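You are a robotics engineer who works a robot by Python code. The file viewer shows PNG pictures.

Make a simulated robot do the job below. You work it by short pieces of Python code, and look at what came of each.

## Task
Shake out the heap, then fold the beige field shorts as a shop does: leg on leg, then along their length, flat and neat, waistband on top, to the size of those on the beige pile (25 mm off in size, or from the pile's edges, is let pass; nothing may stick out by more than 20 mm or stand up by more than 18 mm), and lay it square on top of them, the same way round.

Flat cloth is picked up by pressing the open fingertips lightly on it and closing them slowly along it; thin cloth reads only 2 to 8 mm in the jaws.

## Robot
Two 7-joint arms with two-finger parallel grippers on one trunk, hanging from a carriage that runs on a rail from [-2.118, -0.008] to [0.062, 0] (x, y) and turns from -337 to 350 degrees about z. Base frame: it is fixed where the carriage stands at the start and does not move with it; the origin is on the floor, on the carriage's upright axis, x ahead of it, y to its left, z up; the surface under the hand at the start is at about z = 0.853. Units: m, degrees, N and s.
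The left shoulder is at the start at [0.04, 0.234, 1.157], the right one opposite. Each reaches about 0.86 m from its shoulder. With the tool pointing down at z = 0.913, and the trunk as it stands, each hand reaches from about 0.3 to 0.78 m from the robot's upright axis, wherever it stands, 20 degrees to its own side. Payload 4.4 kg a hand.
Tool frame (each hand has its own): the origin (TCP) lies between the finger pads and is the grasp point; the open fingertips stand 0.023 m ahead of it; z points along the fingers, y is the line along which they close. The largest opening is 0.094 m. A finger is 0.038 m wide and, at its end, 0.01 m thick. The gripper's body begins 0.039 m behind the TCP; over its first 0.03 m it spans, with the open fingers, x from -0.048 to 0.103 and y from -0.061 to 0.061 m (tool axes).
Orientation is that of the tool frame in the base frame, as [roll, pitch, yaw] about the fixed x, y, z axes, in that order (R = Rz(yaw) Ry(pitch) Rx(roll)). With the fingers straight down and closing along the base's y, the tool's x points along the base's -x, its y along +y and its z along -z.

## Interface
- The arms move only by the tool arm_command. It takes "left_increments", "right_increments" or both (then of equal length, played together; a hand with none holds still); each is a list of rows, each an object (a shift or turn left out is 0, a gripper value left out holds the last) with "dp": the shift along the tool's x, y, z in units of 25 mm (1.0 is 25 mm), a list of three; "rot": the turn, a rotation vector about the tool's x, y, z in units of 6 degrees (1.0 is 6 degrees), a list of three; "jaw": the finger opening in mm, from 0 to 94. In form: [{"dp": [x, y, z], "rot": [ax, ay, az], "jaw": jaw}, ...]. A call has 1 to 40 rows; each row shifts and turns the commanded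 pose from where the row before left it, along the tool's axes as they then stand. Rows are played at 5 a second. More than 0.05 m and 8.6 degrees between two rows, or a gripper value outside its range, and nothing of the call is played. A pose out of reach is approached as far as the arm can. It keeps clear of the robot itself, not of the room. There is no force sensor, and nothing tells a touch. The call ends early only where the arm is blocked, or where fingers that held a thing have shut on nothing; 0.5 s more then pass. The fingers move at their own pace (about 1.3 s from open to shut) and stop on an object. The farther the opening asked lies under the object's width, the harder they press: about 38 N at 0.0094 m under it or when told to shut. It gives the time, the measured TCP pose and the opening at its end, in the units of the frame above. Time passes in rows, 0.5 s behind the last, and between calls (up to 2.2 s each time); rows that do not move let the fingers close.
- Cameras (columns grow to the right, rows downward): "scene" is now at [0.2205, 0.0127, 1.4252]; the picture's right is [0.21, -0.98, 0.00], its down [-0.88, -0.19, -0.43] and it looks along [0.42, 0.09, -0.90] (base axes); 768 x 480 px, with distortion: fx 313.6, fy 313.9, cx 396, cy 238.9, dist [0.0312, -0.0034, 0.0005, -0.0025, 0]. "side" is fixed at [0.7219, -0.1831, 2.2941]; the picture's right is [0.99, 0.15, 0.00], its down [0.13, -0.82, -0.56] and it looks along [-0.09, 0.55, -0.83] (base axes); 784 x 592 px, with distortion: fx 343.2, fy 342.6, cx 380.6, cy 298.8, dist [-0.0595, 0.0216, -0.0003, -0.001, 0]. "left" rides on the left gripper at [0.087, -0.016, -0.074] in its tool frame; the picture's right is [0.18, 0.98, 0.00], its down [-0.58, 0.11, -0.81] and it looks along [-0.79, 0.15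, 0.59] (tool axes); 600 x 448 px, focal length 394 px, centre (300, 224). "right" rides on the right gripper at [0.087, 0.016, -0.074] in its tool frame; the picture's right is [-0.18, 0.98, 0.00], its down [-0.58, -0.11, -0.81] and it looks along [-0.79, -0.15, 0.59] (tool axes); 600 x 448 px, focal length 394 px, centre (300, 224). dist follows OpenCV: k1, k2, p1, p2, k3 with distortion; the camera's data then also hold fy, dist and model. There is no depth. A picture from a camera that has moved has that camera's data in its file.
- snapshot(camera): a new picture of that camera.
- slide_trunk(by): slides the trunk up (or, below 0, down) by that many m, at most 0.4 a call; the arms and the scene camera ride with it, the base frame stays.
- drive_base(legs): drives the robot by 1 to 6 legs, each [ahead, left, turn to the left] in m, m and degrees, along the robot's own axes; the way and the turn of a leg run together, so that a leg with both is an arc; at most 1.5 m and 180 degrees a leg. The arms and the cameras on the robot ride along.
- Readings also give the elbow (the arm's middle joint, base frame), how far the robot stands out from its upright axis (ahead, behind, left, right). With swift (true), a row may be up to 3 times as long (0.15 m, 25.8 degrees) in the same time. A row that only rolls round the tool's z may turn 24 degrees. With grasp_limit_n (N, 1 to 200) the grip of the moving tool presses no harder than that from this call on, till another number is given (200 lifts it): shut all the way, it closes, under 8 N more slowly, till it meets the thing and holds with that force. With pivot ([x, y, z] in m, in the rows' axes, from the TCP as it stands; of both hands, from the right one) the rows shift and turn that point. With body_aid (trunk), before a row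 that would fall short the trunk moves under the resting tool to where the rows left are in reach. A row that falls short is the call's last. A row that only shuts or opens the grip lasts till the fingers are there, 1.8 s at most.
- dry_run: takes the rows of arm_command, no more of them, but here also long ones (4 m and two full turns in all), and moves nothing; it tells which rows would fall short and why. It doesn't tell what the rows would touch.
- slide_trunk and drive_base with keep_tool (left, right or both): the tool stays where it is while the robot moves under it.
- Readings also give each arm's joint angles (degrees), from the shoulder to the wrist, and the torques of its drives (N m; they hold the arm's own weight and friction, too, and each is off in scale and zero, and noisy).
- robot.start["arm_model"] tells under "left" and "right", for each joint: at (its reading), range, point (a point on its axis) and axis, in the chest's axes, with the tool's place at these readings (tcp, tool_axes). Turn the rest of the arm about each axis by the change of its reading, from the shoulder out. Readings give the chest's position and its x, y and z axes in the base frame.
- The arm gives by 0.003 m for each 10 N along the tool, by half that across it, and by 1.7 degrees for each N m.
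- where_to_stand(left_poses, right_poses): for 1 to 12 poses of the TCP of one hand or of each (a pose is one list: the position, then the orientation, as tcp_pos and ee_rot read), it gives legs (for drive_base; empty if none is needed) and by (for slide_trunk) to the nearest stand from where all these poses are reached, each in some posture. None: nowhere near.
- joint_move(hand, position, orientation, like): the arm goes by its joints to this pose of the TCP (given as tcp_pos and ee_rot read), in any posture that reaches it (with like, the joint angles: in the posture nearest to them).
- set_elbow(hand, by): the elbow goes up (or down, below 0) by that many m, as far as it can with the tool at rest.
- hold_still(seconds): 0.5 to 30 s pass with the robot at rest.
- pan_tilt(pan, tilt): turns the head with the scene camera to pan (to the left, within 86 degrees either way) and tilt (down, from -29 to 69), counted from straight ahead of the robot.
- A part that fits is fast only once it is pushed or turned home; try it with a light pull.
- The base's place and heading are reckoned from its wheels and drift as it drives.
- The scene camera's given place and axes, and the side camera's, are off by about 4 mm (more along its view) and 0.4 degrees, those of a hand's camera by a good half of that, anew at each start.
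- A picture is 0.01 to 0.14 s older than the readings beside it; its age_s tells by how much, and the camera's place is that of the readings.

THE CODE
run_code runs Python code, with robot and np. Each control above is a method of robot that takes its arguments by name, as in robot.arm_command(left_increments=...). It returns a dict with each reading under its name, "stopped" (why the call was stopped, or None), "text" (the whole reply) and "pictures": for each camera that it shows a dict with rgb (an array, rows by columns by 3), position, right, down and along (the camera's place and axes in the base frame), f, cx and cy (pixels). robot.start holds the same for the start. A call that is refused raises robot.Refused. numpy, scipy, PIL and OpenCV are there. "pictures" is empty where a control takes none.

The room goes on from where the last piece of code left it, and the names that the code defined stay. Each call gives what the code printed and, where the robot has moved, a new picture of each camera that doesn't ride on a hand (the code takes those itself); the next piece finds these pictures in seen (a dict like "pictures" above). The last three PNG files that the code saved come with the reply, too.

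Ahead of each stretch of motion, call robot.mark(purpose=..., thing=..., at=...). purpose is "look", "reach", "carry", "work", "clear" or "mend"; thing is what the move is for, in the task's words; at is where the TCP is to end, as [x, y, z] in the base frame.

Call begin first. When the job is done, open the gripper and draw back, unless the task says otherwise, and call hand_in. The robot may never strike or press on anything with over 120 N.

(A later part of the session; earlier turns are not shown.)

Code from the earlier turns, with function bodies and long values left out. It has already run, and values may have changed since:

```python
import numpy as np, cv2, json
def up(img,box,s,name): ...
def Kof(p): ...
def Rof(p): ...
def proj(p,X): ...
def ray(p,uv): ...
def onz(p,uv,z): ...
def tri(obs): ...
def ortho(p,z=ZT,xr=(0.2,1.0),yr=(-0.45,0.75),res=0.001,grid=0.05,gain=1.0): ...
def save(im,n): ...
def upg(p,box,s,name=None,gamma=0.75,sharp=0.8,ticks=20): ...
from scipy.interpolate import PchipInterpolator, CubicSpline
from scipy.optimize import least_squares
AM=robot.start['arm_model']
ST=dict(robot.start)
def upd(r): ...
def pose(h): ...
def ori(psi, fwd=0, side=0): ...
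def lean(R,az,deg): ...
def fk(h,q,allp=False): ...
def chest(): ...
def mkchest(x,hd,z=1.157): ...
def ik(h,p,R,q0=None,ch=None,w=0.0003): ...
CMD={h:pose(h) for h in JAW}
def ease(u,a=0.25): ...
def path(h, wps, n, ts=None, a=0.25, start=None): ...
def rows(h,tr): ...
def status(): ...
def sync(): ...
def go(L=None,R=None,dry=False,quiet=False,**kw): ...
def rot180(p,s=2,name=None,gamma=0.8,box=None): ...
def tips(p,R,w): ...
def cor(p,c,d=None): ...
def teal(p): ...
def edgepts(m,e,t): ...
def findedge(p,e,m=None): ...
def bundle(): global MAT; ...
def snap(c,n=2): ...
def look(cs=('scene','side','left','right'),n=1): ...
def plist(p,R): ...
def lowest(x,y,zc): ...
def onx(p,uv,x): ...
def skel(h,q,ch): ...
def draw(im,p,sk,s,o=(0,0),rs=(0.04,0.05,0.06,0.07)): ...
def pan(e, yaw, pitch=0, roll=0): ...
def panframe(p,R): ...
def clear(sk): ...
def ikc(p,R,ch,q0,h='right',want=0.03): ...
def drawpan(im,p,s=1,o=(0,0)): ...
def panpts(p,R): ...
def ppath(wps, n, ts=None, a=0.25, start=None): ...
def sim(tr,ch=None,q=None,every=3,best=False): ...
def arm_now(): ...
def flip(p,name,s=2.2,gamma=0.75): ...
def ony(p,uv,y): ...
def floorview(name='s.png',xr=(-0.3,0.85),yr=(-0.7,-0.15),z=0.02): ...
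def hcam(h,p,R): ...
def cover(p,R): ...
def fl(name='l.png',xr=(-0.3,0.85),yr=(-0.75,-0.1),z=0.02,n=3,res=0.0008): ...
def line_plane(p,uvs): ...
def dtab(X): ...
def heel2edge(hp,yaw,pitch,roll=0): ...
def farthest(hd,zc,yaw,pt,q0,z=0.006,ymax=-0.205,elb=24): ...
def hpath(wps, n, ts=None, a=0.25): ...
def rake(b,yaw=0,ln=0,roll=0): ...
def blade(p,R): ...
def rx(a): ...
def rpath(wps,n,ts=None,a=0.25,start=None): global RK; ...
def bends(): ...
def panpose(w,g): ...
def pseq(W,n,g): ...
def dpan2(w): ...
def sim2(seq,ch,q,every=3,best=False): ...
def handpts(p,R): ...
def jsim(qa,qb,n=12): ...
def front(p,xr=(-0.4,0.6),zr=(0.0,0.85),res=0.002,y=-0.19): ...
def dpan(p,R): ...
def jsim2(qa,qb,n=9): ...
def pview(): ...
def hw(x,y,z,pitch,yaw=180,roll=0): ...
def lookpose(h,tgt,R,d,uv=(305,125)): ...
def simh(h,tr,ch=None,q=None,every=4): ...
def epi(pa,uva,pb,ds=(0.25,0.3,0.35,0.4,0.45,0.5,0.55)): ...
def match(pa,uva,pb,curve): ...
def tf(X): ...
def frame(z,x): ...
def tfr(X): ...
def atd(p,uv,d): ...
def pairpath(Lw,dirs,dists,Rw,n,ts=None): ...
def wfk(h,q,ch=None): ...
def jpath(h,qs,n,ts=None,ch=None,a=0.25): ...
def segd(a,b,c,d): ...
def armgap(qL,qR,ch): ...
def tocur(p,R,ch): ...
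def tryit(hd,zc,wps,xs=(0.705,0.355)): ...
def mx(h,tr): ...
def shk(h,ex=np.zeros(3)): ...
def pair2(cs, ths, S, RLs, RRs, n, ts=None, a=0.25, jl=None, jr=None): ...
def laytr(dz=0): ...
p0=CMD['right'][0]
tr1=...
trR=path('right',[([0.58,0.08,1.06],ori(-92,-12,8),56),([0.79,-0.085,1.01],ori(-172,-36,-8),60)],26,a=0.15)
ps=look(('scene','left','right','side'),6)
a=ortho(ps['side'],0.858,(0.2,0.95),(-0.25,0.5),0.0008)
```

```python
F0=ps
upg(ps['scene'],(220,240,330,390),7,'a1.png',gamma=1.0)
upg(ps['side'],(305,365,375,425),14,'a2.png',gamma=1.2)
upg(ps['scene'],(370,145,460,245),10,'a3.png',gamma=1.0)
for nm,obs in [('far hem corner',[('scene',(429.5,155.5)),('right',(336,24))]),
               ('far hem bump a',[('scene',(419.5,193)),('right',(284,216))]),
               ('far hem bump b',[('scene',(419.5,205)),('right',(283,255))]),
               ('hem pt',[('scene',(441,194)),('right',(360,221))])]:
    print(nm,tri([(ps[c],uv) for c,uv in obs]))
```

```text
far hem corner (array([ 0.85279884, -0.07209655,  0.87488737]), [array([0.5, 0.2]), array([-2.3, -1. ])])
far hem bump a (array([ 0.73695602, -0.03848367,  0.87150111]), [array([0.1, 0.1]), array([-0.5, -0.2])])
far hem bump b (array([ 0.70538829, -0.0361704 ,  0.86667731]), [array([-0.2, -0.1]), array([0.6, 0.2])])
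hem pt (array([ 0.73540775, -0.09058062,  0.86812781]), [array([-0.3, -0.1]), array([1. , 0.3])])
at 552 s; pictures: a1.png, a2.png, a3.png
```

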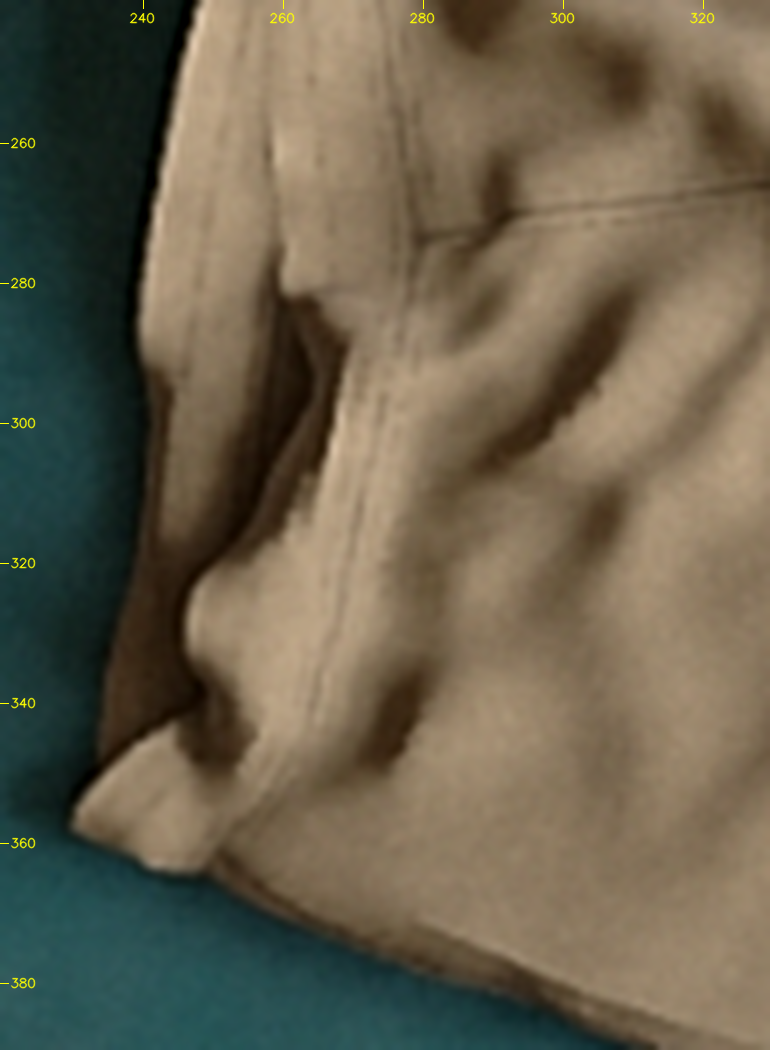

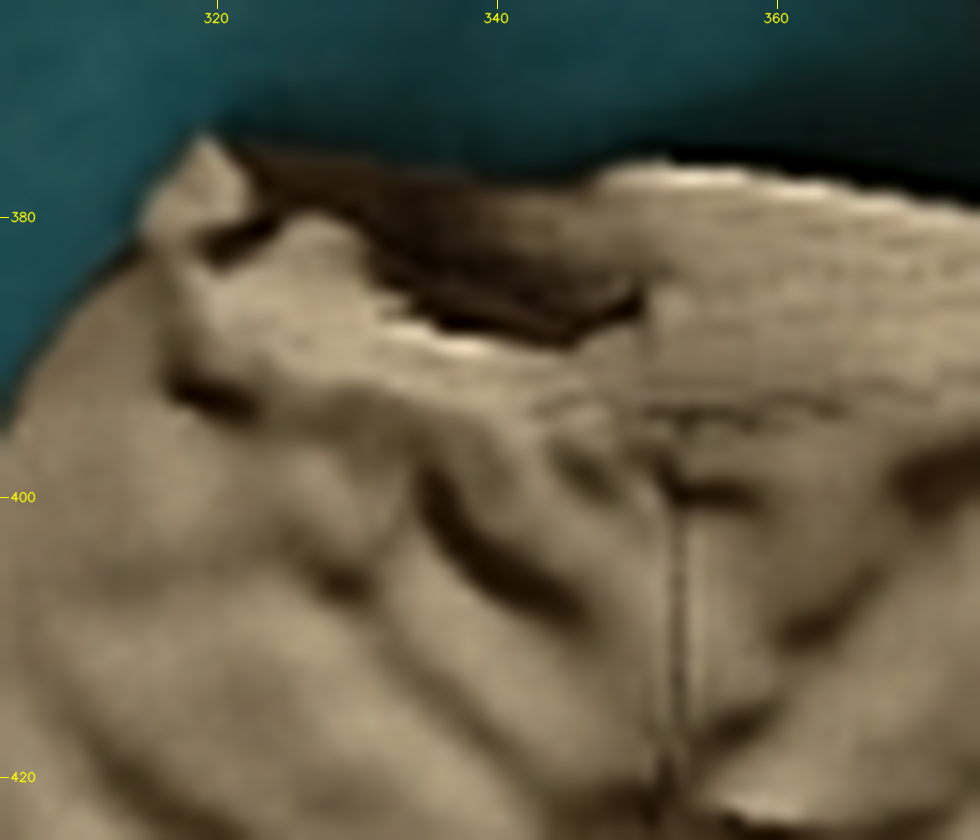

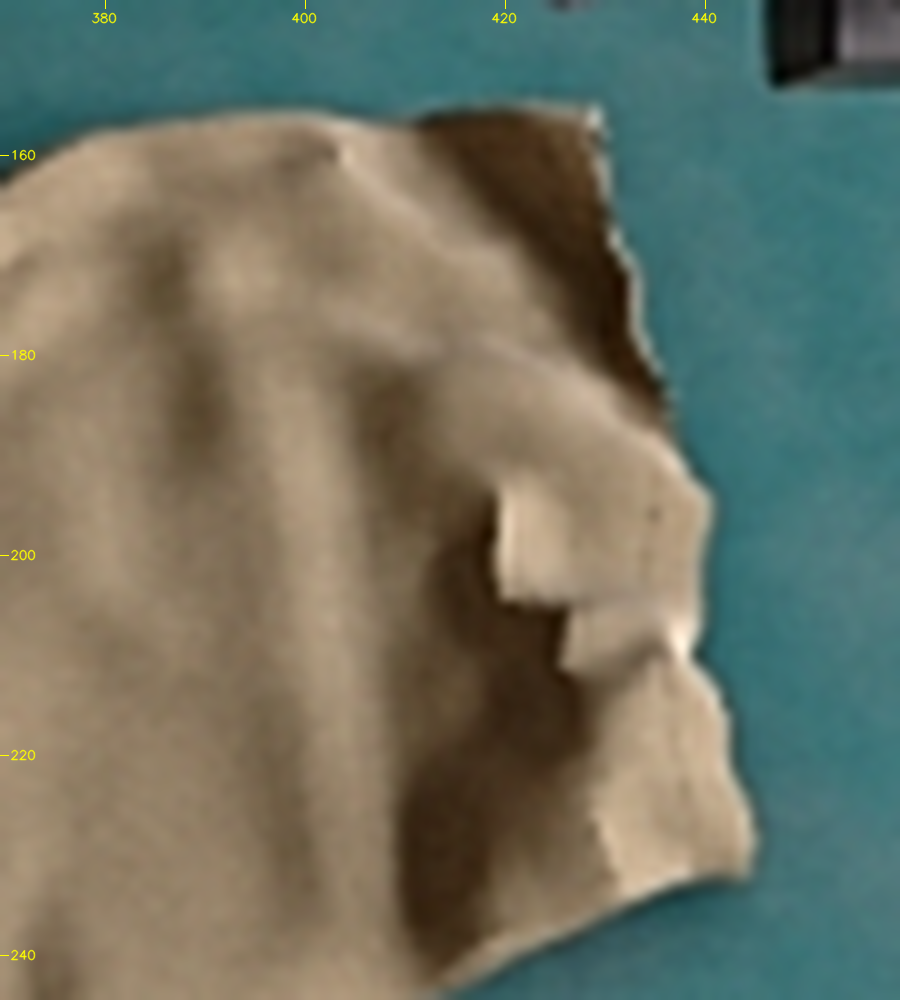

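```python
Rg=ori(182,-15,-35); print(Rg.as_matrix().round(2))
def tips(p,R,gap):
    # corners of both fingertips
    out=[]
    for s in (-1,1):
        for x in (-0.019,0.019):
            for t in (0,0.01):
                out.append(np.array(p)+R.apply([x,s*(gap/2000+t),0.023]))
    return np.array(out)
print(tips([0.822,-0.10,0.905],Rg,40).round(3))
trR=path('right',[([0.822,-0.108,0.908],Rg,40)],8)
r=go(R=trR,dry=True)
r2=go(R=trR+path('right',[([0.825,-0.05,0.885],Rg,40)],3,start=trR[-1]),dry=True)
if 'every row' in r['text']:
    robot.mark(purpose='reach',thing='beige field shorts: far hem corner',at=[0.822,-0.108,0.908])
    go(R=trR)
    p2=snap('right',4); upg(p2,(0,0,600,300),2,'a3.png',gamma=1.0)
```

```text
[[ 0.97  0.03  0.24]
 [-0.11 -0.82  0.56]
 [ 0.21 -0.57 -0.79]]
[[ 0.808 -0.069  0.894]
 [ 0.808 -0.06   0.9  ]
 [ 0.845 -0.073  0.902]
 [ 0.845 -0.065  0.908]
 [ 0.81  -0.101  0.871]
 [ 0.81  -0.109  0.866]
 [ 0.847 -0.106  0.879]
 [ 0.847 -0.114  0.874]]
right 8 rows; max step mm 18.2 deg 5.5
every row is in reach
right 11 rows; max step mm 27.8 deg 5.5
every row is in reach
left [0.6951 0.3292 0.8875] err [ 2.5 -1.7 -0.5] mm 0.9 deg; grip 0.0034 q [81.5, 25.5, -109.1, 55.5, 106.5, -52.9, -150.1] tq [25.79, 2.26, 5.82, -0.95, 0.13, 0.02, 0.17] elbow [0.37, 0.434, 1.167]
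right [ 0.8209 -0.1092  0.9069] err [-1.1 -1.2 -1.1] mm 0.2 deg; grip 0.0405 q [68.9, 28.9, -78.7, 45.4, -73.6, 51.5, 15.9] tq [21.86, 1.56, 6.44, 3.46, 0.25, -0.12, -0.16] elbow [0.486, -0.315, 1.112]
t 554.3 chest [0.0591, 0.0002, 1.2292] [0.0574, 0.0017, 10.6] stopped None
at 554 s; pictures: scene, side, a3.png
```

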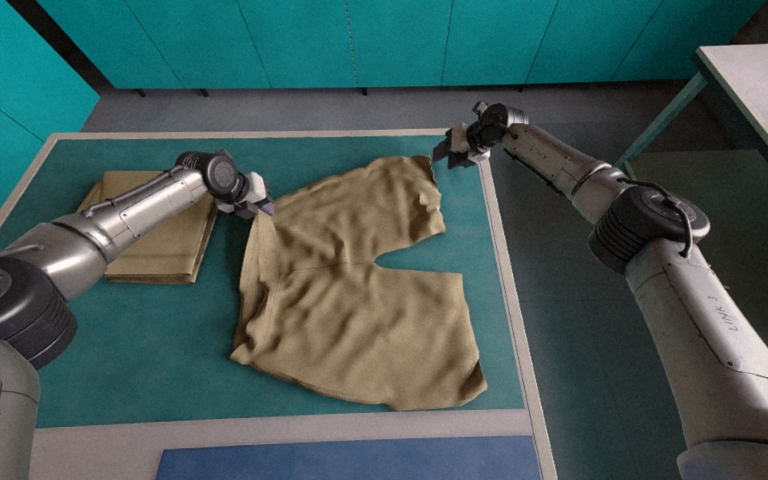

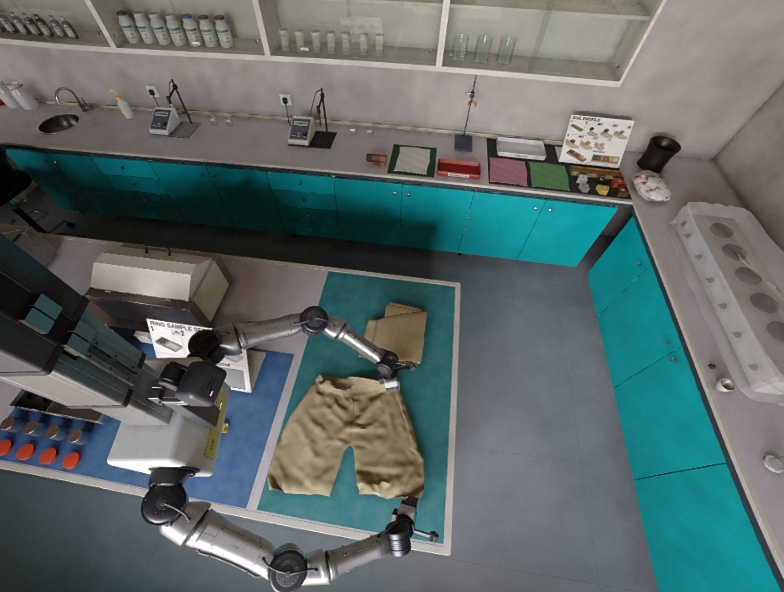

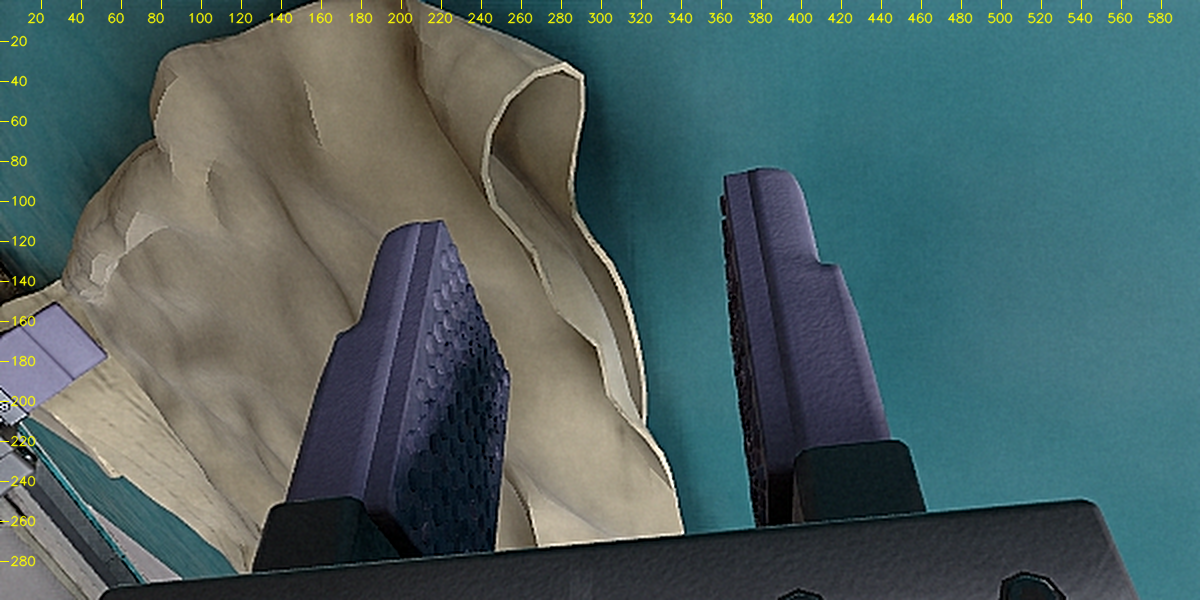

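```python
upg(F0['right'],(300,10,380,190),6,'a1.png',gamma=1.0,ticks=10)
def curve3d(pa,uvs,pb,poly):
    poly=np.array(poly,float); P=np.vstack([poly[i]+(poly[i+1]-poly[i])*t for i in range(len(poly)-1) for t in np.linspace(0,1,30)])
    out=[]
    for uv in uvs:
        ds=np.linspace(0.05,0.8,1500); X=np.array([atd(pa,uv,d) for d in ds]).reshape(-1,3); U=proj(pb,X)
        D=np.linalg.norm(U[:,None]-P[None],axis=2).min(1); i=D.argmin(); out.append(X[i]); print(uv,X[i].round(4),'px err %.1f'%D[i],U[i].round())
    return np.array(out)
low=[(339,28),(338,45),(335,65),(338,95),(342,120),(340,148)]
top=[(336,24),(326,33),(321,50),(323,66),(329,80),(329,103),(340,120)]
curve3d(p2,[(291,38),(290,65),(286,103),(298,120),(310,138),(319,170),(322,200)],F0['right'],low)
curve3d(p2,[(283,32),(256,47),(243,70),(243,98),(264,122),(278,155)],F0['right'],top)
```

```text
(291, 38) [ 0.849  -0.0723  0.8579] px err 0.2 [339.  34.]
(290, 65) [ 0.8402 -0.0721  0.8606] px err 0.1 [337.  50.]
(286, 103) [ 0.8278 -0.0722  0.8666] px err 0.5 [336.  72.]
(298, 120) [ 0.8185 -0.0727  0.8619] px err 0.4 [338.  88.]
(310, 138) [ 0.808  -0.0735  0.8569] px err 0.2 [340. 106.]
(319, 170) [ 0.791  -0.0745  0.8552] px err 0.2 [341. 133.]
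(322, 200) [ 0.7786 -0.0783  0.8606] px err 7.5 [345. 153.]
(283, 32) [ 0.8487 -0.0625  0.8508] px err 0.2 [325.  37.]
(256, 47) [ 0.8521 -0.0736  0.8775] px err 0.6 [336.  24.]
(243, 70) [ 0.8452 -0.0682  0.8808] px err 0.2 [325.  37.]
(243, 98) [ 0.8359 -0.067   0.8828] px err 0.2 [322.  56.]
(264, 122) [ 0.8246 -0.0697  0.8778] px err 0.3 [328.  77.]
(278, 155) [ 0.809  -0.0707  0.8751] px err 0.2 [330. 105.]
at 554 s; pictures: a1.png
```

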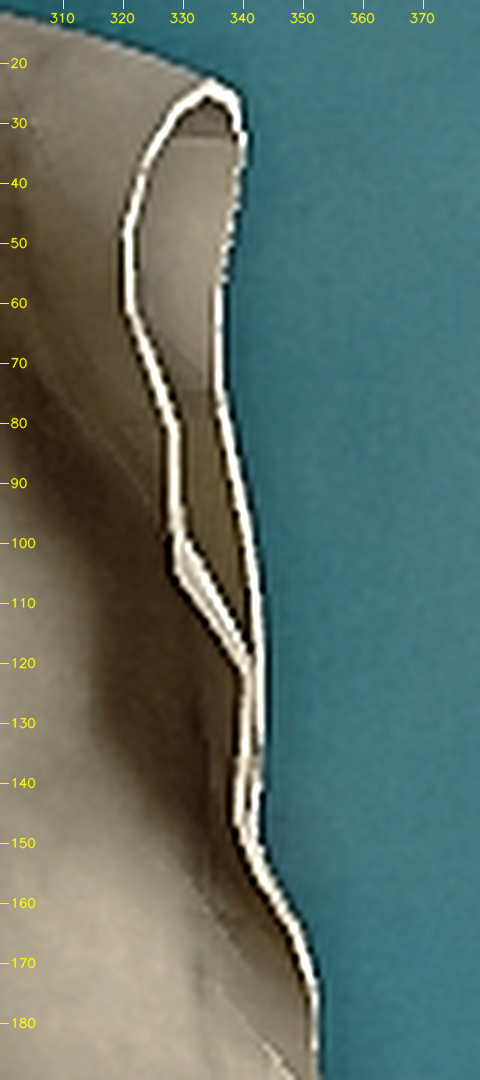

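```python
Rg=ori(182,-13,-2)
pg=np.array([0.819,-0.055,0.88]); tp=tips(pg,Rg,50); pg[2]+=0.854-tp[:,2].min(); print(pg,tips(pg,Rg,50).round(4))
trR=path('right',[(pg+[-0.002,-0.018,0.034],ori(182,-14,-12),50),(pg+[0,-0.002,0.016],Rg,50),(pg,Rg,50)],9,ts=[4,6.5,9],a=0.15)
cl=[(pg+[0,0.34*(50-j)/1000,0],Rg,j) for j in (43,36,29,22,15)]+[(pg+[0,0.0155,0],Rg,0.)]
r=go(R=trR+cl,dry=True)
print(np.array([tips(*t)[:,2].min() for t in trR]).round(3))
if 'every row' in r['text']:
    robot.mark(purpose='reach',thing='beige field shorts: far hem corner',at=[float(x) for x in pg])
    go(R=trR)
    p3=snap('right',2); upg(p3,(0,0,600,300),2,'a3.png',gamma=1.0)
```

```text
[ 0.819      -0.055       0.88188981] [[ 0.8048 -0.0296  0.8561]
 [ 0.8044 -0.0196  0.8564]
 [ 0.8418 -0.0286  0.8646]
 [ 0.8414 -0.0186  0.865 ]
 [ 0.8065 -0.0795  0.8543]
 [ 0.8069 -0.0895  0.854 ]
 [ 0.8435 -0.0785  0.8629]
 [ 0.8439 -0.0885  0.8625]]
right 15 rows; max step mm 12.8 deg 6.8
every row is in reach
[0.871 0.876 0.879 0.882 0.879 0.871 0.864 0.857 0.854]
left [0.6952 0.3294 0.8876] err [ 2.6 -1.5 -0.4] mm 0.9 deg; grip 0.0034 q [81.5, 25.5, -109.1, 55.4, 106.5, -52.9, -150.1] tq [25.83, 2.09, 5.72, -1.04, 0.23, -0.02, 0.05] elbow [0.37, 0.434, 1.167]
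right [ 0.8178 -0.0558  0.8814] err [-1.2 -0.8 -0.5] mm 0.2 deg; grip 0.0496 q [76.1, 12.6, -98.1, 34.7, -94.6, 60.7, 33.9] tq [22.06, -0.89, 5.07, 0.78, -0.17, 0.05, -0.14] elbow [0.505, -0.207, 1.136]
t 556.6 chest [0.0592, 0.0003, 1.2293] [0.0574, 0.0017, 10.6] stopped None
at 557 s; pictures: scene, side, a3.png
```

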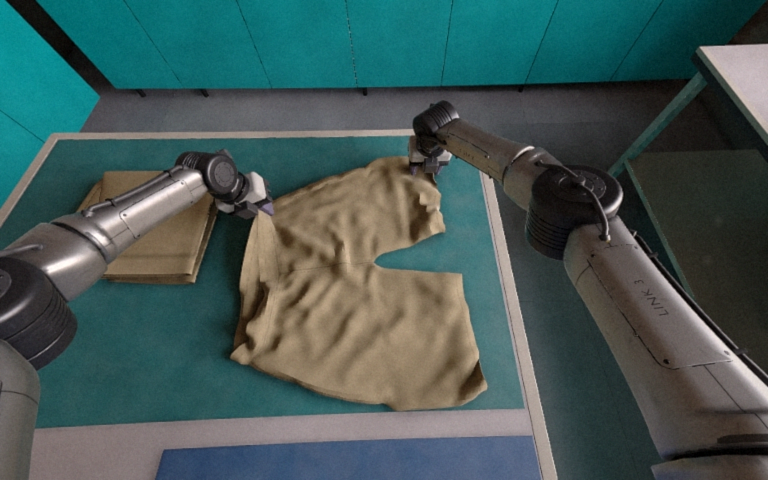

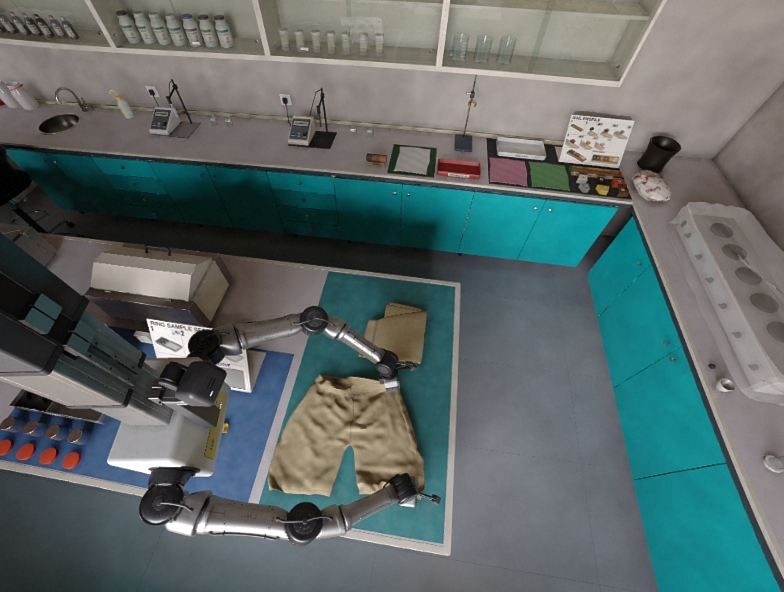

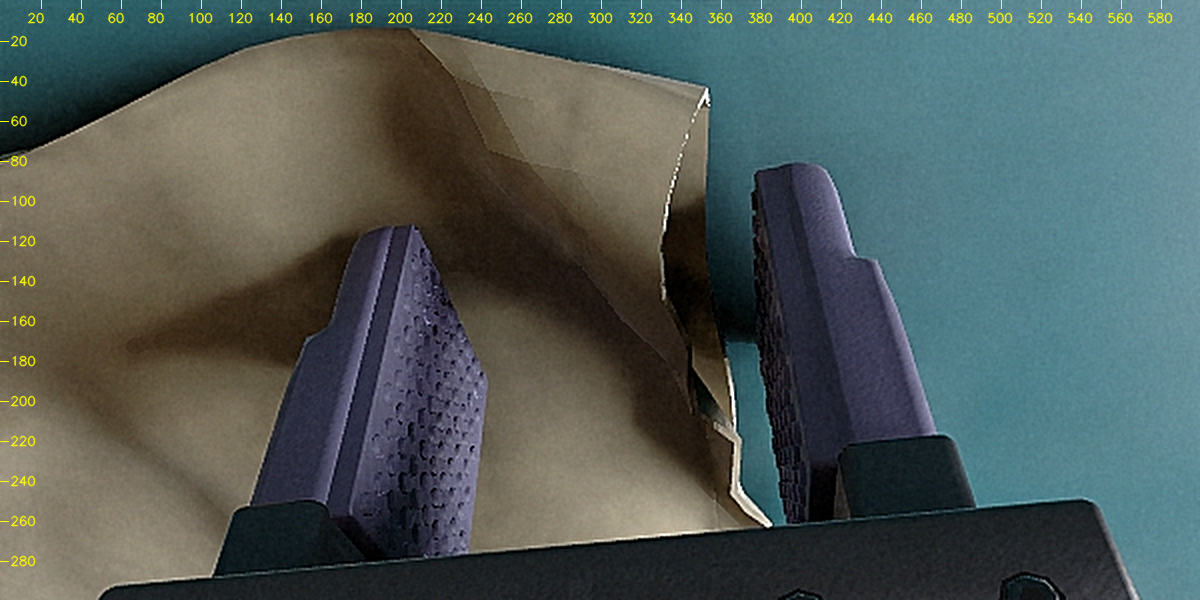

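```python
robot.mark(purpose='work',thing='beige field shorts: pinch the far hem corner',at=[0.819,-0.04,0.881])
cl=[(pg+[0,0.34*(50-j)/1000,-0.0008],Rg,j) for j in (43,36,29,22,15)]+[(pg+[0,0.0155,-0.0005],Rg,0.)]*2
go(R=cl)
p3=snap('right',2); upg(p3,(100,0,500,300),3,'a3.png',gamma=1.0)
```

```text
left [0.6955 0.3293 0.8877] err [ 2.9 -1.6 -0.3] mm 0.9 deg; grip 0.0034 q [81.5, 25.5, -109.1, 55.4, 106.6, -52.9, -150.2] tq [26.07, 1.94, 5.81, -0.99, 0.05, 0.08, 0.18] elbow [0.37, 0.434, 1.167]
right [ 0.8183 -0.0397  0.8819] err [-0.7 -0.2  0.5] mm 0.3 deg; grip 0.0046 q [75.9, 9.9, -97.7, 31.6, -94.2, 60.8, 33.1] tq [20.9, -0.93, 4.48, 0.56, -0.15, 0.15, -0.16] elbow [0.503, -0.19, 1.134]
t 559.2 chest [0.0594, 0.0002, 1.2292] [0.0574, 0.0017, 10.6] stopped None
at 559 s; pictures: scene, side, a3.png
```

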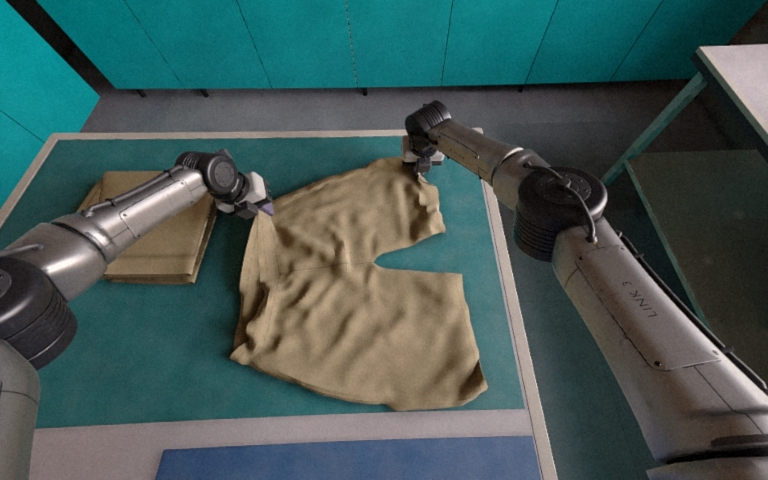

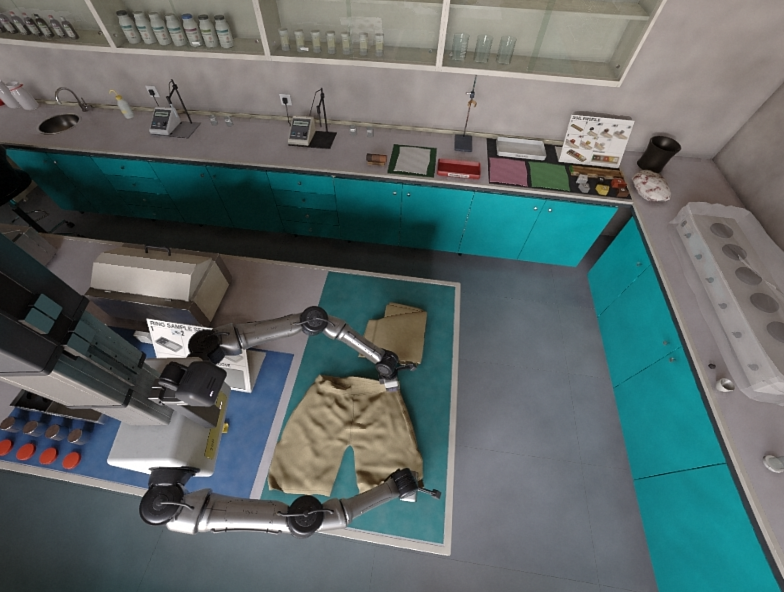

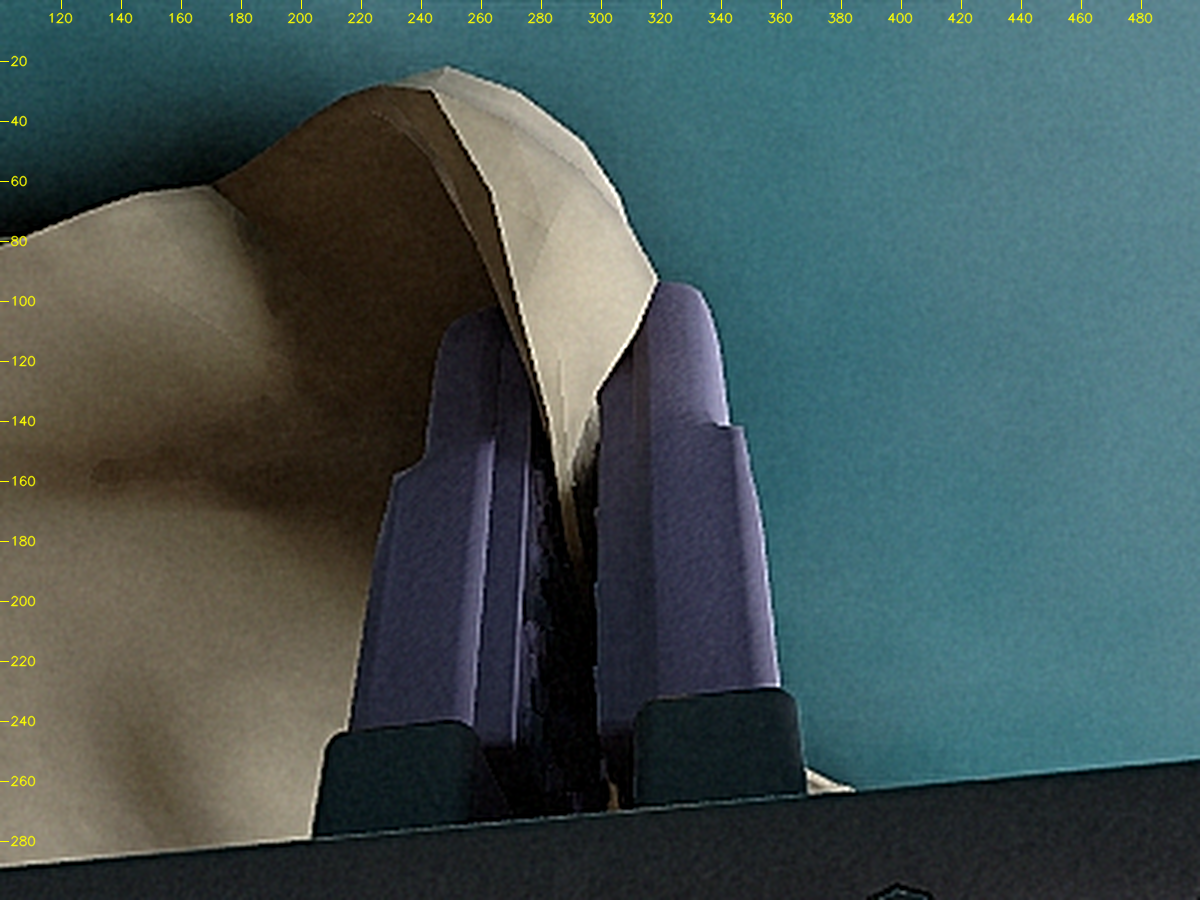

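```python
ch=chest(); cro=np.array([0.562,0.072]); ang=np.radians(4); eA=np.array([-np.sin(ang),np.cos(ang),0]); eT=np.array([np.cos(ang),np.sin(ang),0]); O=np.r_[cro,0.853]
def loc(p): v=np.array(p)-O; return np.array([v@eT,v@eA,v[2]])
def wor(l): return O+l[0]*eT+l[1]*eA+[0,0,l[2]]
def tip(p,R): return np.array(p)+R.apply([0,0,0.023])
tL0=loc(tip(*CMD['left'])); tR0=loc(tip(*CMD['right'])); print(tL0.round(3),tR0.round(3))
RLe=ori(4,0,-40); RRe=ori(4,0,40)
qL0=np.array(ST['left_joint angles']); qR0=np.array(ST['right_joint angles'])
pLe=wor([-0.146,0.244,0.032])-RLe.apply([0,0,0.023]); pRe=wor([-0.249,-0.140,0.028])-RRe.apply([0,0,0.023]); print(pLe,pRe)
for seed in [[90,50,-110,110,-73,45,-140],[110,30,-130,110,-40,30,-160],[70,60,-90,110,-70,45,-140]]:
    q,e1,e2=ik('left',pLe,RLe,seed,ch); print('L',q.round(),round(e1*1e3),round(e2,1),skel('left',q,ch)[3].round(2))
for seed in [[100,40,-110,130,-60,30,-100],[100,60,-110,130,-90,30,-60],[80,80,-110,130,-90,30,-60]]:
    q,e1,e2=ik('right',pRe,RRe,seed,ch); print('R',q.round(),round(e1*1e3),round(e2,1),skel('right',q,ch)[3].round(2))
```

```text
[0.152 0.244 0.013] [ 0.254 -0.129  0.006]
[0.39830378 0.31996928 0.90261902] [ 0.32440375 -0.09977643  0.89861902]
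L [  76.   67. -109.  114.  -67.   41. -161.] 0 0.0 [0.16 0.6  1.18]
L [  95.   62. -133.  114.  -55.   32. -169.] 0 0.0 [0.19 0.59 1.22]
L [  63.   68.  -93.  114.  -72.   47. -158.] 0 0.0 [0.14 0.6  1.15]
R [  59.   64. -108.  142. -138.   34.  -86.] 6 1.3 [ 0.36 -0.51  1.12]
R [  62.   64. -112.  142. -140.   33.  -84.] 6 1.3 [ 0.36 -0.51  1.13]
R [  60.   64. -110.  142. -139.   34.  -85.] 6 1.3 [ 0.36 -0.51  1.13]
at 559 s; pictures: none, as the robot has not moved
```

```python
def solvepos(h,T,q,ch,q3):
    rg=np.array(AM[h]['range'])
    def f(v):
        qq=np.r_[v,q[4:]]; p,R=wfk(h,qq,ch); return np.r_[tip(p,R)-T,0.01*np.radians(v[2]-q3)]
    s=least_squares(f,np.clip(q[:4],rg[:4,0]+2.1,rg[:4,1]-2.1),bounds=(rg[:4,0]+2,rg[:4,1]-2),x_scale=50)
    return np.r_[s.x,q[4:]]
DZ=0.07; chH=(ch[0]+[0,0,DZ],ch[1])
qLe,_,_=ik('left',pLe,RLe,[85,64,-120,114,-60,36,-160],chH); qRe,e1,_=ik('right',pRe,RRe,[80,60,-110,130,-120,34,-86],chH); print(qLe.round(),qRe.round(),e1)
# tip waypoints (lateral, along, height)
SL=np.array([0,0.18,0.38]); 
L1=np.array([tL0,[0.112,0.244,0.05],[0.05,0.244,0.068]]); R1=np.array([tR0,[0.19,-0.134,0.09],[0.085,-0.140,0.16]])
S2=np.array([0.38,0.52,0.75,0.9,1.0])
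L2=np.array([L1[-1]+[0,0,DZ],[-0.005,0.244,0.138],[-0.09,0.244,0.10],[-0.132,0.244,0.06],[-0.144,0.244,0.042]])
R2=np.array([R1[-1]+[0,0,DZ],[-0.005,-0.142,0.238],[-0.155,-0.142,0.17],[-0.225,-0.142,0.085],[-0.245,-0.142,0.042]])
def RRof(s):
    psi=np.interp(s,[0,0.08,0.95,1],[182,186,362,364]); return ori(psi,np.interp(s,[0,0.25,0.5,1],[-13,-22,-10,0]),np.interp(s,[0,0.2,0.5,0.8,1],[-2,-12,0,28,40]))
def mkseg(S,Lw,Rw,n,c,qL,a=0.15):
    u=S[0]+(S[-1]-S[0])*np.clip(ease(np.arange(1,n+1)/n,a),0,1); A=PchipInterpolator(S,Lw)(u); B=PchipInterpolator(S,Rw)(u); tl=[];tr=[];Q=[]
    for s,a_,b_ in zip(u,A,B):
        w=np.interp(s,[0,0.08,0.95,1],[0,0.02,0.98,1]); w6=np.interp(s,[0,0.25,0.52,0.8,1],[0,0.15,0.565,0.9,1])
        q=qL.copy(); q[4]=qL0[4]+(qLe[4]-qL0[4])*w; q[5]=qL0[5]+(qLe[5]-qL0[5])*w6; q[6]=qL0[6]+(qLe[6]-qL0[6])*w
        qL=solvepos('left',wor(a_),q,c,qL0[2]+(qLe[2]-qL0[2])*w); p,R=wfk('left',qL,c); R=dRL*R
        tl.append((wor(a_)-R.apply([0,0,0.023]),R,0.)); R=RRof(s); tr.append((wor(b_)-R.apply([0,0,0.023]),R,0.)); Q.append(qL)
    return tl,tr,np.array(Q),u
dRL=CMD['left'][1]*wfk('left',qL0,ch)[1].inv(); print(np.degrees(dRL.magnitude()))
tl1,tr1,Q1,u1=mkseg(SL,L1,R1,13,ch,qL0); tl2,tr2,Q2,u2=mkseg(S2,L2,R2,24,chH,Q1[-1])
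for tl,tr,Q,u in ((tl1,tr1,Q1,u1),(tl2,tr2,Q2,u2)):
    for i in list(range(0,len(u),3))+[len(u)-1]:
        M=tl[i][1].as_matrix(); N=tr[i][1].as_matrix()
        print('%.2f'%u[i],Q[i].round().astype(int),'L z',M[:,2].round(2),'-x',(-M[:,0]).round(2),'| R z',N[:,2].round(2),'-x',(-N[:,0]).round(2),'tipd %.3f'%np.linalg.norm(tip(*tl[i][:2])-tip(*tr[i][:2])))
dn=lambda tr:[(p-[0,0,DZ],R,j) for p,R,j in tr]
r=go(L=tl1+dn(tl2),R=tr1+dn(tr2),dry=True)
```

```text
[  69.   62. -111.  107.  -65.   35. -169.] [  40.   62.  -96.  134. -142.   34.  -93.] 6.089238411057763e-07
0.8703899604605413
0.01 [  82   27 -109   58  106  -52 -150] L z [ 0.18 -0.21 -0.96] -x [-0.95 -0.27 -0.12] | R z [ 0.23  0.05 -0.97] -x [-0.97 -0.03 -0.23] tipd 0.386
0.10 [  84   33 -109   71   99  -47 -151] L z [ 0.26 -0.21 -0.94] -x [-0.96 -0.12 -0.24] | R z [ 0.26  0.17 -0.95] -x [-0.95 -0.14 -0.29] tipd 0.387
0.21 [  86   40 -109   87   79  -42 -153] L z [ 0.4  -0.17 -0.9 ] -x [-0.88  0.22 -0.43] | R z [ 0.2   0.35 -0.92] -x [-0.83 -0.43 -0.34] tipd 0.389
0.31 [  84   49 -110   99   60  -32 -155] L z [ 0.57 -0.24 -0.79] -x [-0.65  0.46 -0.61] | R z [ 0.1   0.34 -0.94] -x [-0.61 -0.72 -0.32] tipd 0.393
0.38 [  82   54 -110  105   46  -22 -157] L z [ 0.65 -0.34 -0.68] -x [-0.44  0.56 -0.7 ] | R z [ 0.03  0.28 -0.96] -x [-0.4  -0.87 -0.27] tipd 0.396
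0.38 [  82   54 -110  105   46  -22 -157] L z [ 0.65 -0.34 -0.68] -x [-0.44  0.56 -0.7 ] | R z [ 0.03  0.28 -0.96] -x [-0.4  -0.87 -0.27] tipd 0.396
0.38 [  82   54 -110  105   46  -21 -157] L z [ 0.65 -0.34 -0.68] -x [-0.43  0.56 -0.7 ] | R z [ 0.03  0.28 -0.96] -x [-0.39 -0.88 -0.27] tipd 0.397
0.45 [  79   59 -110  108   34  -13 -158] L z [ 0.68 -0.44 -0.59] -x [-0.23  0.63 -0.74] | R z [ 0.    0.22 -0.98] -x [-0.17 -0.96 -0.22] tipd 0.398
0.54 [  76   63 -110  110   17   -1 -160] L z [ 0.66 -0.57 -0.49] -x [ 0.07  0.7  -0.71] | R z [ 0.04  0.17 -0.99] -x [ 0.16 -0.97 -0.16] tipd 0.399
0.63 [  73   66 -110  110   -1    8 -162] L z [ 0.58 -0.67 -0.47] -x [ 0.35  0.72 -0.6 ] | R z [ 0.13  0.21 -0.97] -x [ 0.48 -0.87 -0.13] tipd 0.398
0.72 [  72   67 -111  108  -18   18 -164] L z [ 0.44 -0.74 -0.5 ] -x [ 0.61  0.66 -0.44] | R z [ 0.18  0.32 -0.93] -x [ 0.73 -0.67 -0.09] tipd 0.398
0.81 [  71   66 -111  107  -35   27 -166] L z [ 0.27 -0.76 -0.59] -x [ 0.82  0.5  -0.27] | R z [ 0.15  0.46 -0.88] -x [ 0.91 -0.41 -0.06] tipd 0.397
0.90 [  70   65 -111  108  -52   31 -168] L z [ 0.14 -0.71 -0.69] -x [ 0.95  0.28 -0.09] | R z [ 0.04  0.56 -0.83] -x [ 0.99 -0.11 -0.03] tipd 0.398
0.98 [  70   63 -111  108  -63   34 -169] L z [ 0.07 -0.65 -0.76] -x [1.  0.1 0. ] | R z [-0.04  0.63 -0.78] -x [ 1.    0.06 -0.  ] tipd 0.399
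1.00 [  70   63 -111  108  -65   35 -169] L z [ 0.05 -0.64 -0.77] -x [1.   0.07 0.01] | R z [-0.04  0.64 -0.77] -x [ 1.    0.07 -0.  ] tipd 0.399
left 37 rows; max step mm 12.5 deg 7.8
right 37 rows; max step mm 24.2 deg 7.5
right hand would fall short: row 27, 28, 29, 30 (row 27: joint 4 at its end (1 is at the shoulder); short by 0.007 m and 2.0 degrees; another posture of the arm reaches the last pose; with body_aid the robot looks for a place from which the rows are in reach)
at 559 s; pictures: scene, side
```

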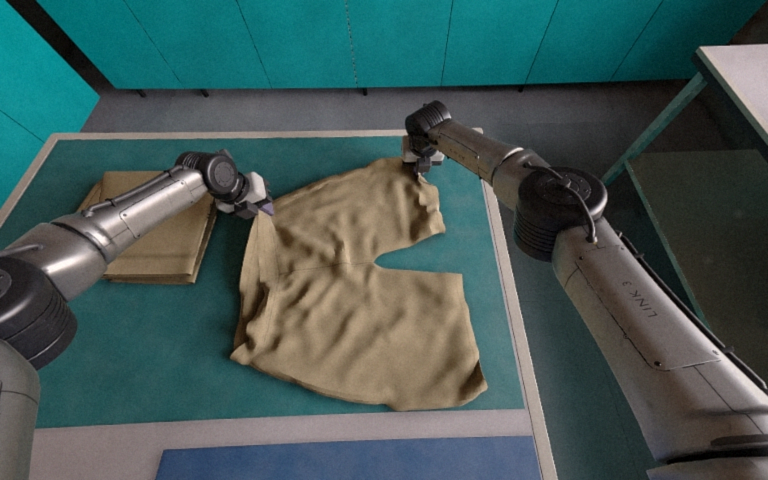

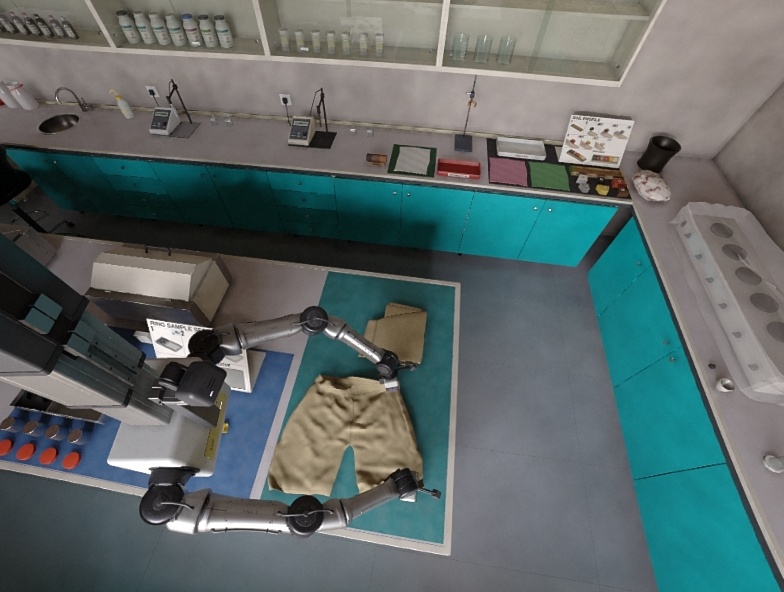

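```python
DZ=0.08; chH=(ch[0]+[0,0,DZ],ch[1])
qLe,_,_=ik('left',pLe,ori(0,0,-40),[70,62,-110,107,-65,35,-165],chH); print(qLe.round())
L1=np.array([tL0,[0.110,0.244,0.046],[0.045,0.244,0.060]]); R1=np.array([tR0,[0.19,-0.134,0.085],[0.08,-0.140,0.152]])
L2[0]=L1[-1]+[0,0,DZ]; R2[0]=R1[-1]+[0,0,DZ]; L2[1]=[-0.01,0.244,0.138]; R2[1]=[-0.01,-0.142,0.236]
def RRof(s):
    psi=np.interp(s,[0,0.08,0.95,1],[182,186,362,364]); return ori(psi,np.interp(s,[0,0.25,0.5,0.8,0.9,1],[-13,-22,-12,-13,-9,0]),np.interp(s,[0,0.2,0.5,0.8,1],[-2,-12,0,24,40]))
tl1,tr1,Q1,u1=mkseg(SL,L1,R1,13,ch,qL0); tl2,tr2,Q2,u2=mkseg(S2,L2,R2,24,chH,Q1[-1])
r=go(L=tl1+dn(tl2),R=tr1+dn(tr2),dry=True)
print([round(float(skel('left',q,chH)[3][2]),2) for q in Q2[::4]])
if 'every row' in r['text']:
    robot.mark(purpose='work',thing='beige field shorts: fold leg on leg',at=[float(x) for x in pLe])
    go(L=tl1,R=tr1)
    cl_,cr_=CMD['left'],CMD['right']
    upd(robot.slide_trunk(by=DZ)); sync(); status()
    ps=look(('scene','left','right','side'),2)
    upg(ps['side'],(240,350,460,550),5,'a1.png',gamma=1.2)
    save(np.hstack([ps['left']['rgb'],ps['right']['rgb']]),'a3.png')
```

```text
[  56.   62.  -94.  104.  -70.   44. -170.]
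left 37 rows; max step mm 13.1 deg 7.7
right 37 rows; max step mm 24.4 deg 7.4
every row is in reach
[1.24, 1.23, 1.22, 1.22, 1.21, 1.2]
left [0.5767 0.3198 0.9279] err [ 2.3 -7.5  0.3] mm 1.4 deg; grip 0.0034 q [79.8, 54.0, -110.3, 103.8, 38.3, -16.5, -148.0] tq [18.81, 9.69, 5.09, -3.36, -0.2, -1.77, -0.12] elbow [0.237, 0.562, 1.178]
right [ 0.6477 -0.0659  1.0247] err [-2.9  3.  -2.2] mm 1.0 deg; grip 0.0045 q [86.4, 42.7, -93.4, 96.5, -87.2, 67.1, -2.4] tq [19.99, 4.17, 8.58, -1.88, -1.1, 1.13, -0.38] elbow [0.474, -0.396, 1.211]
t 562.2 chest [0.059, 0.0001, 1.2318] [0.0574, 0.0017, 10.6] stopped None
left [0.5754 0.3202 1.0075] err [0. 0. 0.] mm 0.0 deg; grip 0.0034 q [80.1, 54.1, -110.6, 104.1, 38.4, -16.6, -148.0] tq [19.09, 11.05, 5.57, -3.31, -0.23, -1.83, -0.16] elbow [0.237, 0.563, 1.258]
right [ 0.6471 -0.0655  1.104 ] err [0. 0. 0.] mm 0.0 deg; grip 0.0045 q [87.3, 42.6, -94.5, 96.5, -86.6, 66.6, -2.5] tq [20.24, 4.84, 8.56, -1.77, -1.14, 1.12, -0.33] elbow [0.475, -0.395, 1.294]
t 564.0 chest [0.0586, 0.0002, 1.3105] [0.0573, 0.0017, 10.6] stopped None
at 565 s; pictures: scene, side, a1.png, a3.png
```

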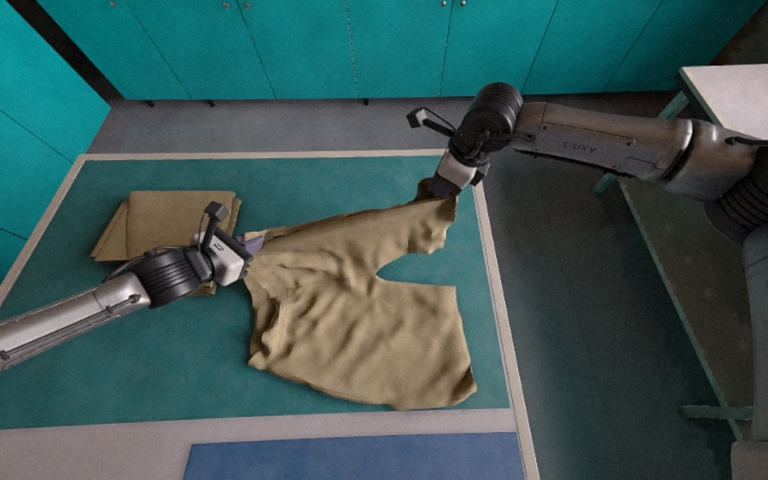

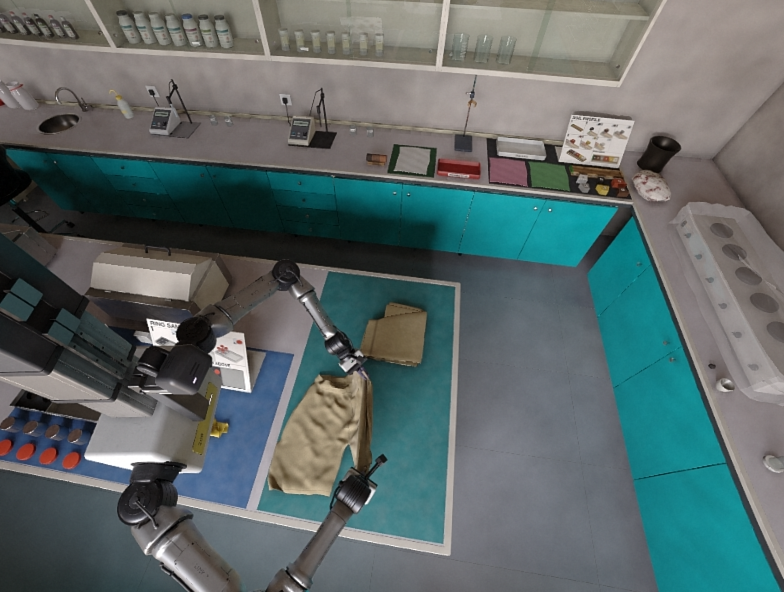

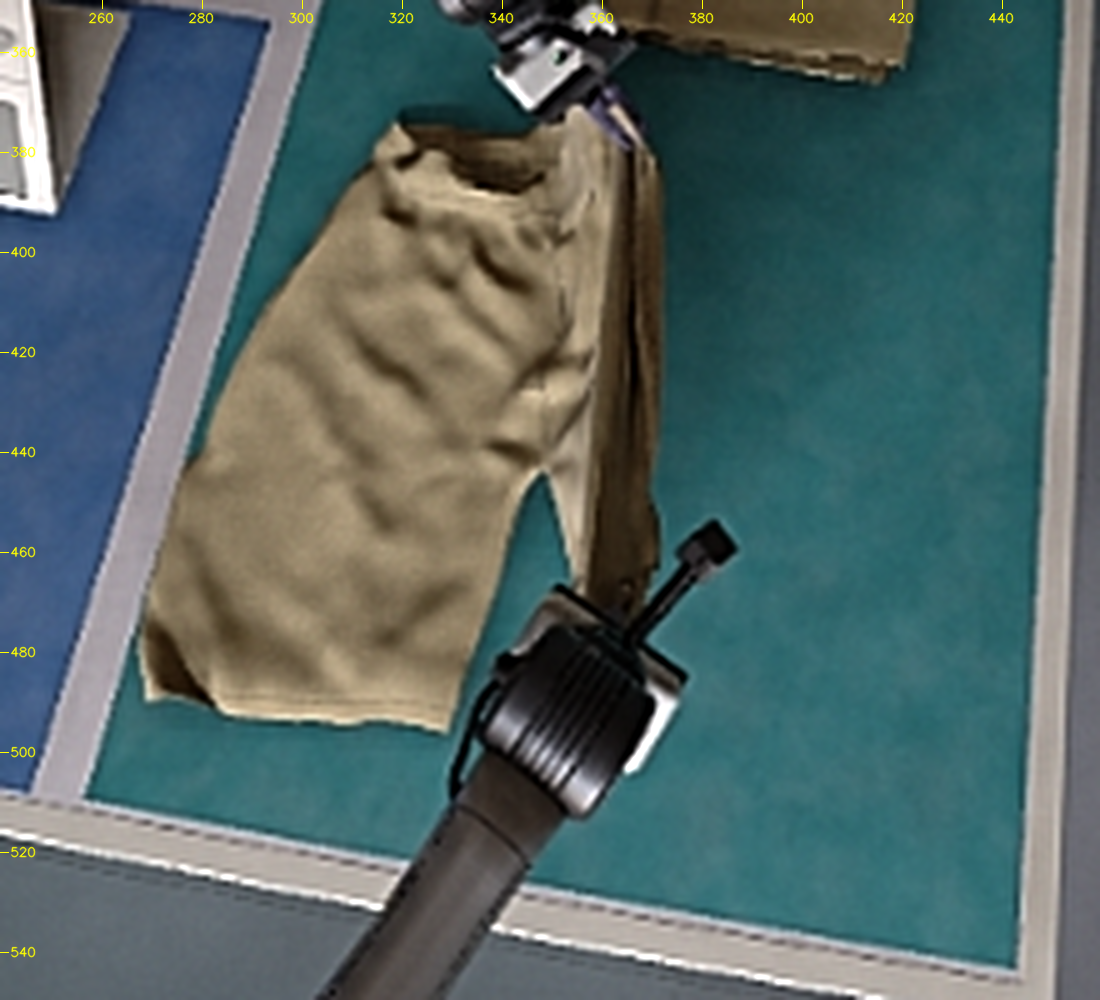

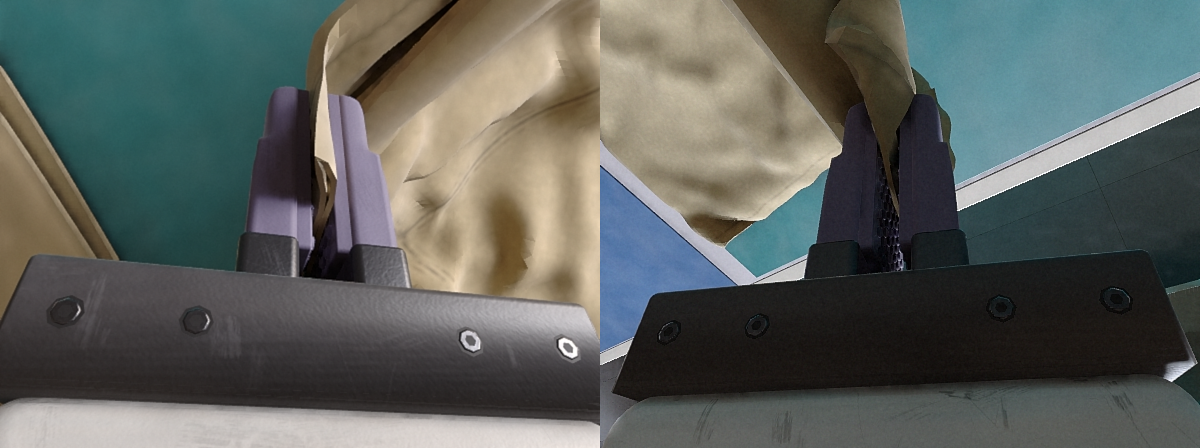

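```python
CMD['left']=(cl_[0]+[0,0,DZ-0.001],cl_[1]); CMD['right']=(cr_[0]+[0,0,DZ-0.001],cr_[1])
S2=np.array([0.38,0.44,0.54,0.75,0.9])
L2=np.array([L1[-1]+[0,0,DZ],[0.022,0.238,0.138],[-0.018,0.238,0.134],[-0.09,0.24,0.10],[-0.130,0.242,0.062]])
R2=np.array([R1[-1]+[0,0,DZ],[0.045,-0.128,0.234],[-0.025,-0.127,0.232],[-0.155,-0.128,0.17],[-0.222,-0.13,0.088]])
tl2,tr2,Q2,u2=mkseg(S2,L2,R2,19,chH,Q1[-1])
r=go(L=tl2,R=tr2,dry=True)
if 'every row' in r['text']:
    go(L=tl2,R=tr2)
    ps=look(('scene','left','right','side'),3)
    upg(ps['side'],(240,350,460,550),5,'a1.png',gamma=1.2)
    save(np.hstack([ps['left']['rgb'],ps['right']['rgb']]),'a3.png')
```

```text
left 19 rows; max step mm 13.1 deg 7.8
right 19 rows; max step mm 23.5 deg 7.0
every row is in reach
left [0.4154 0.3195 0.9289] err [ 2.2 -1.6 -1.7] mm 0.2 deg; grip 0.0034 q [60.7, 63.3, -98.6, 104.0, -56.4, 38.0, -168.0] tq [16.11, 8.15, 6.8, 2.55, 0.4, -0.13, 0.16] elbow [0.163, 0.584, 1.21]
right [ 0.35   -0.086   0.9613] err [-1.5 -0.4  1. ] mm 0.5 deg; grip 0.0042 q [69.4, 56.5, -116.0, 138.1, -133.7, 38.9, -71.4] tq [10.89, 1.81, 5.59, 6.8, 0.06, 0.03, -0.23] elbow [0.403, -0.476, 1.216]
t 568.9 chest [0.059, 0.0003, 1.3098] [0.0574, 0.0017, 10.6] stopped None
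at 573 s; pictures: scene, side, a1.png, a3.png
```

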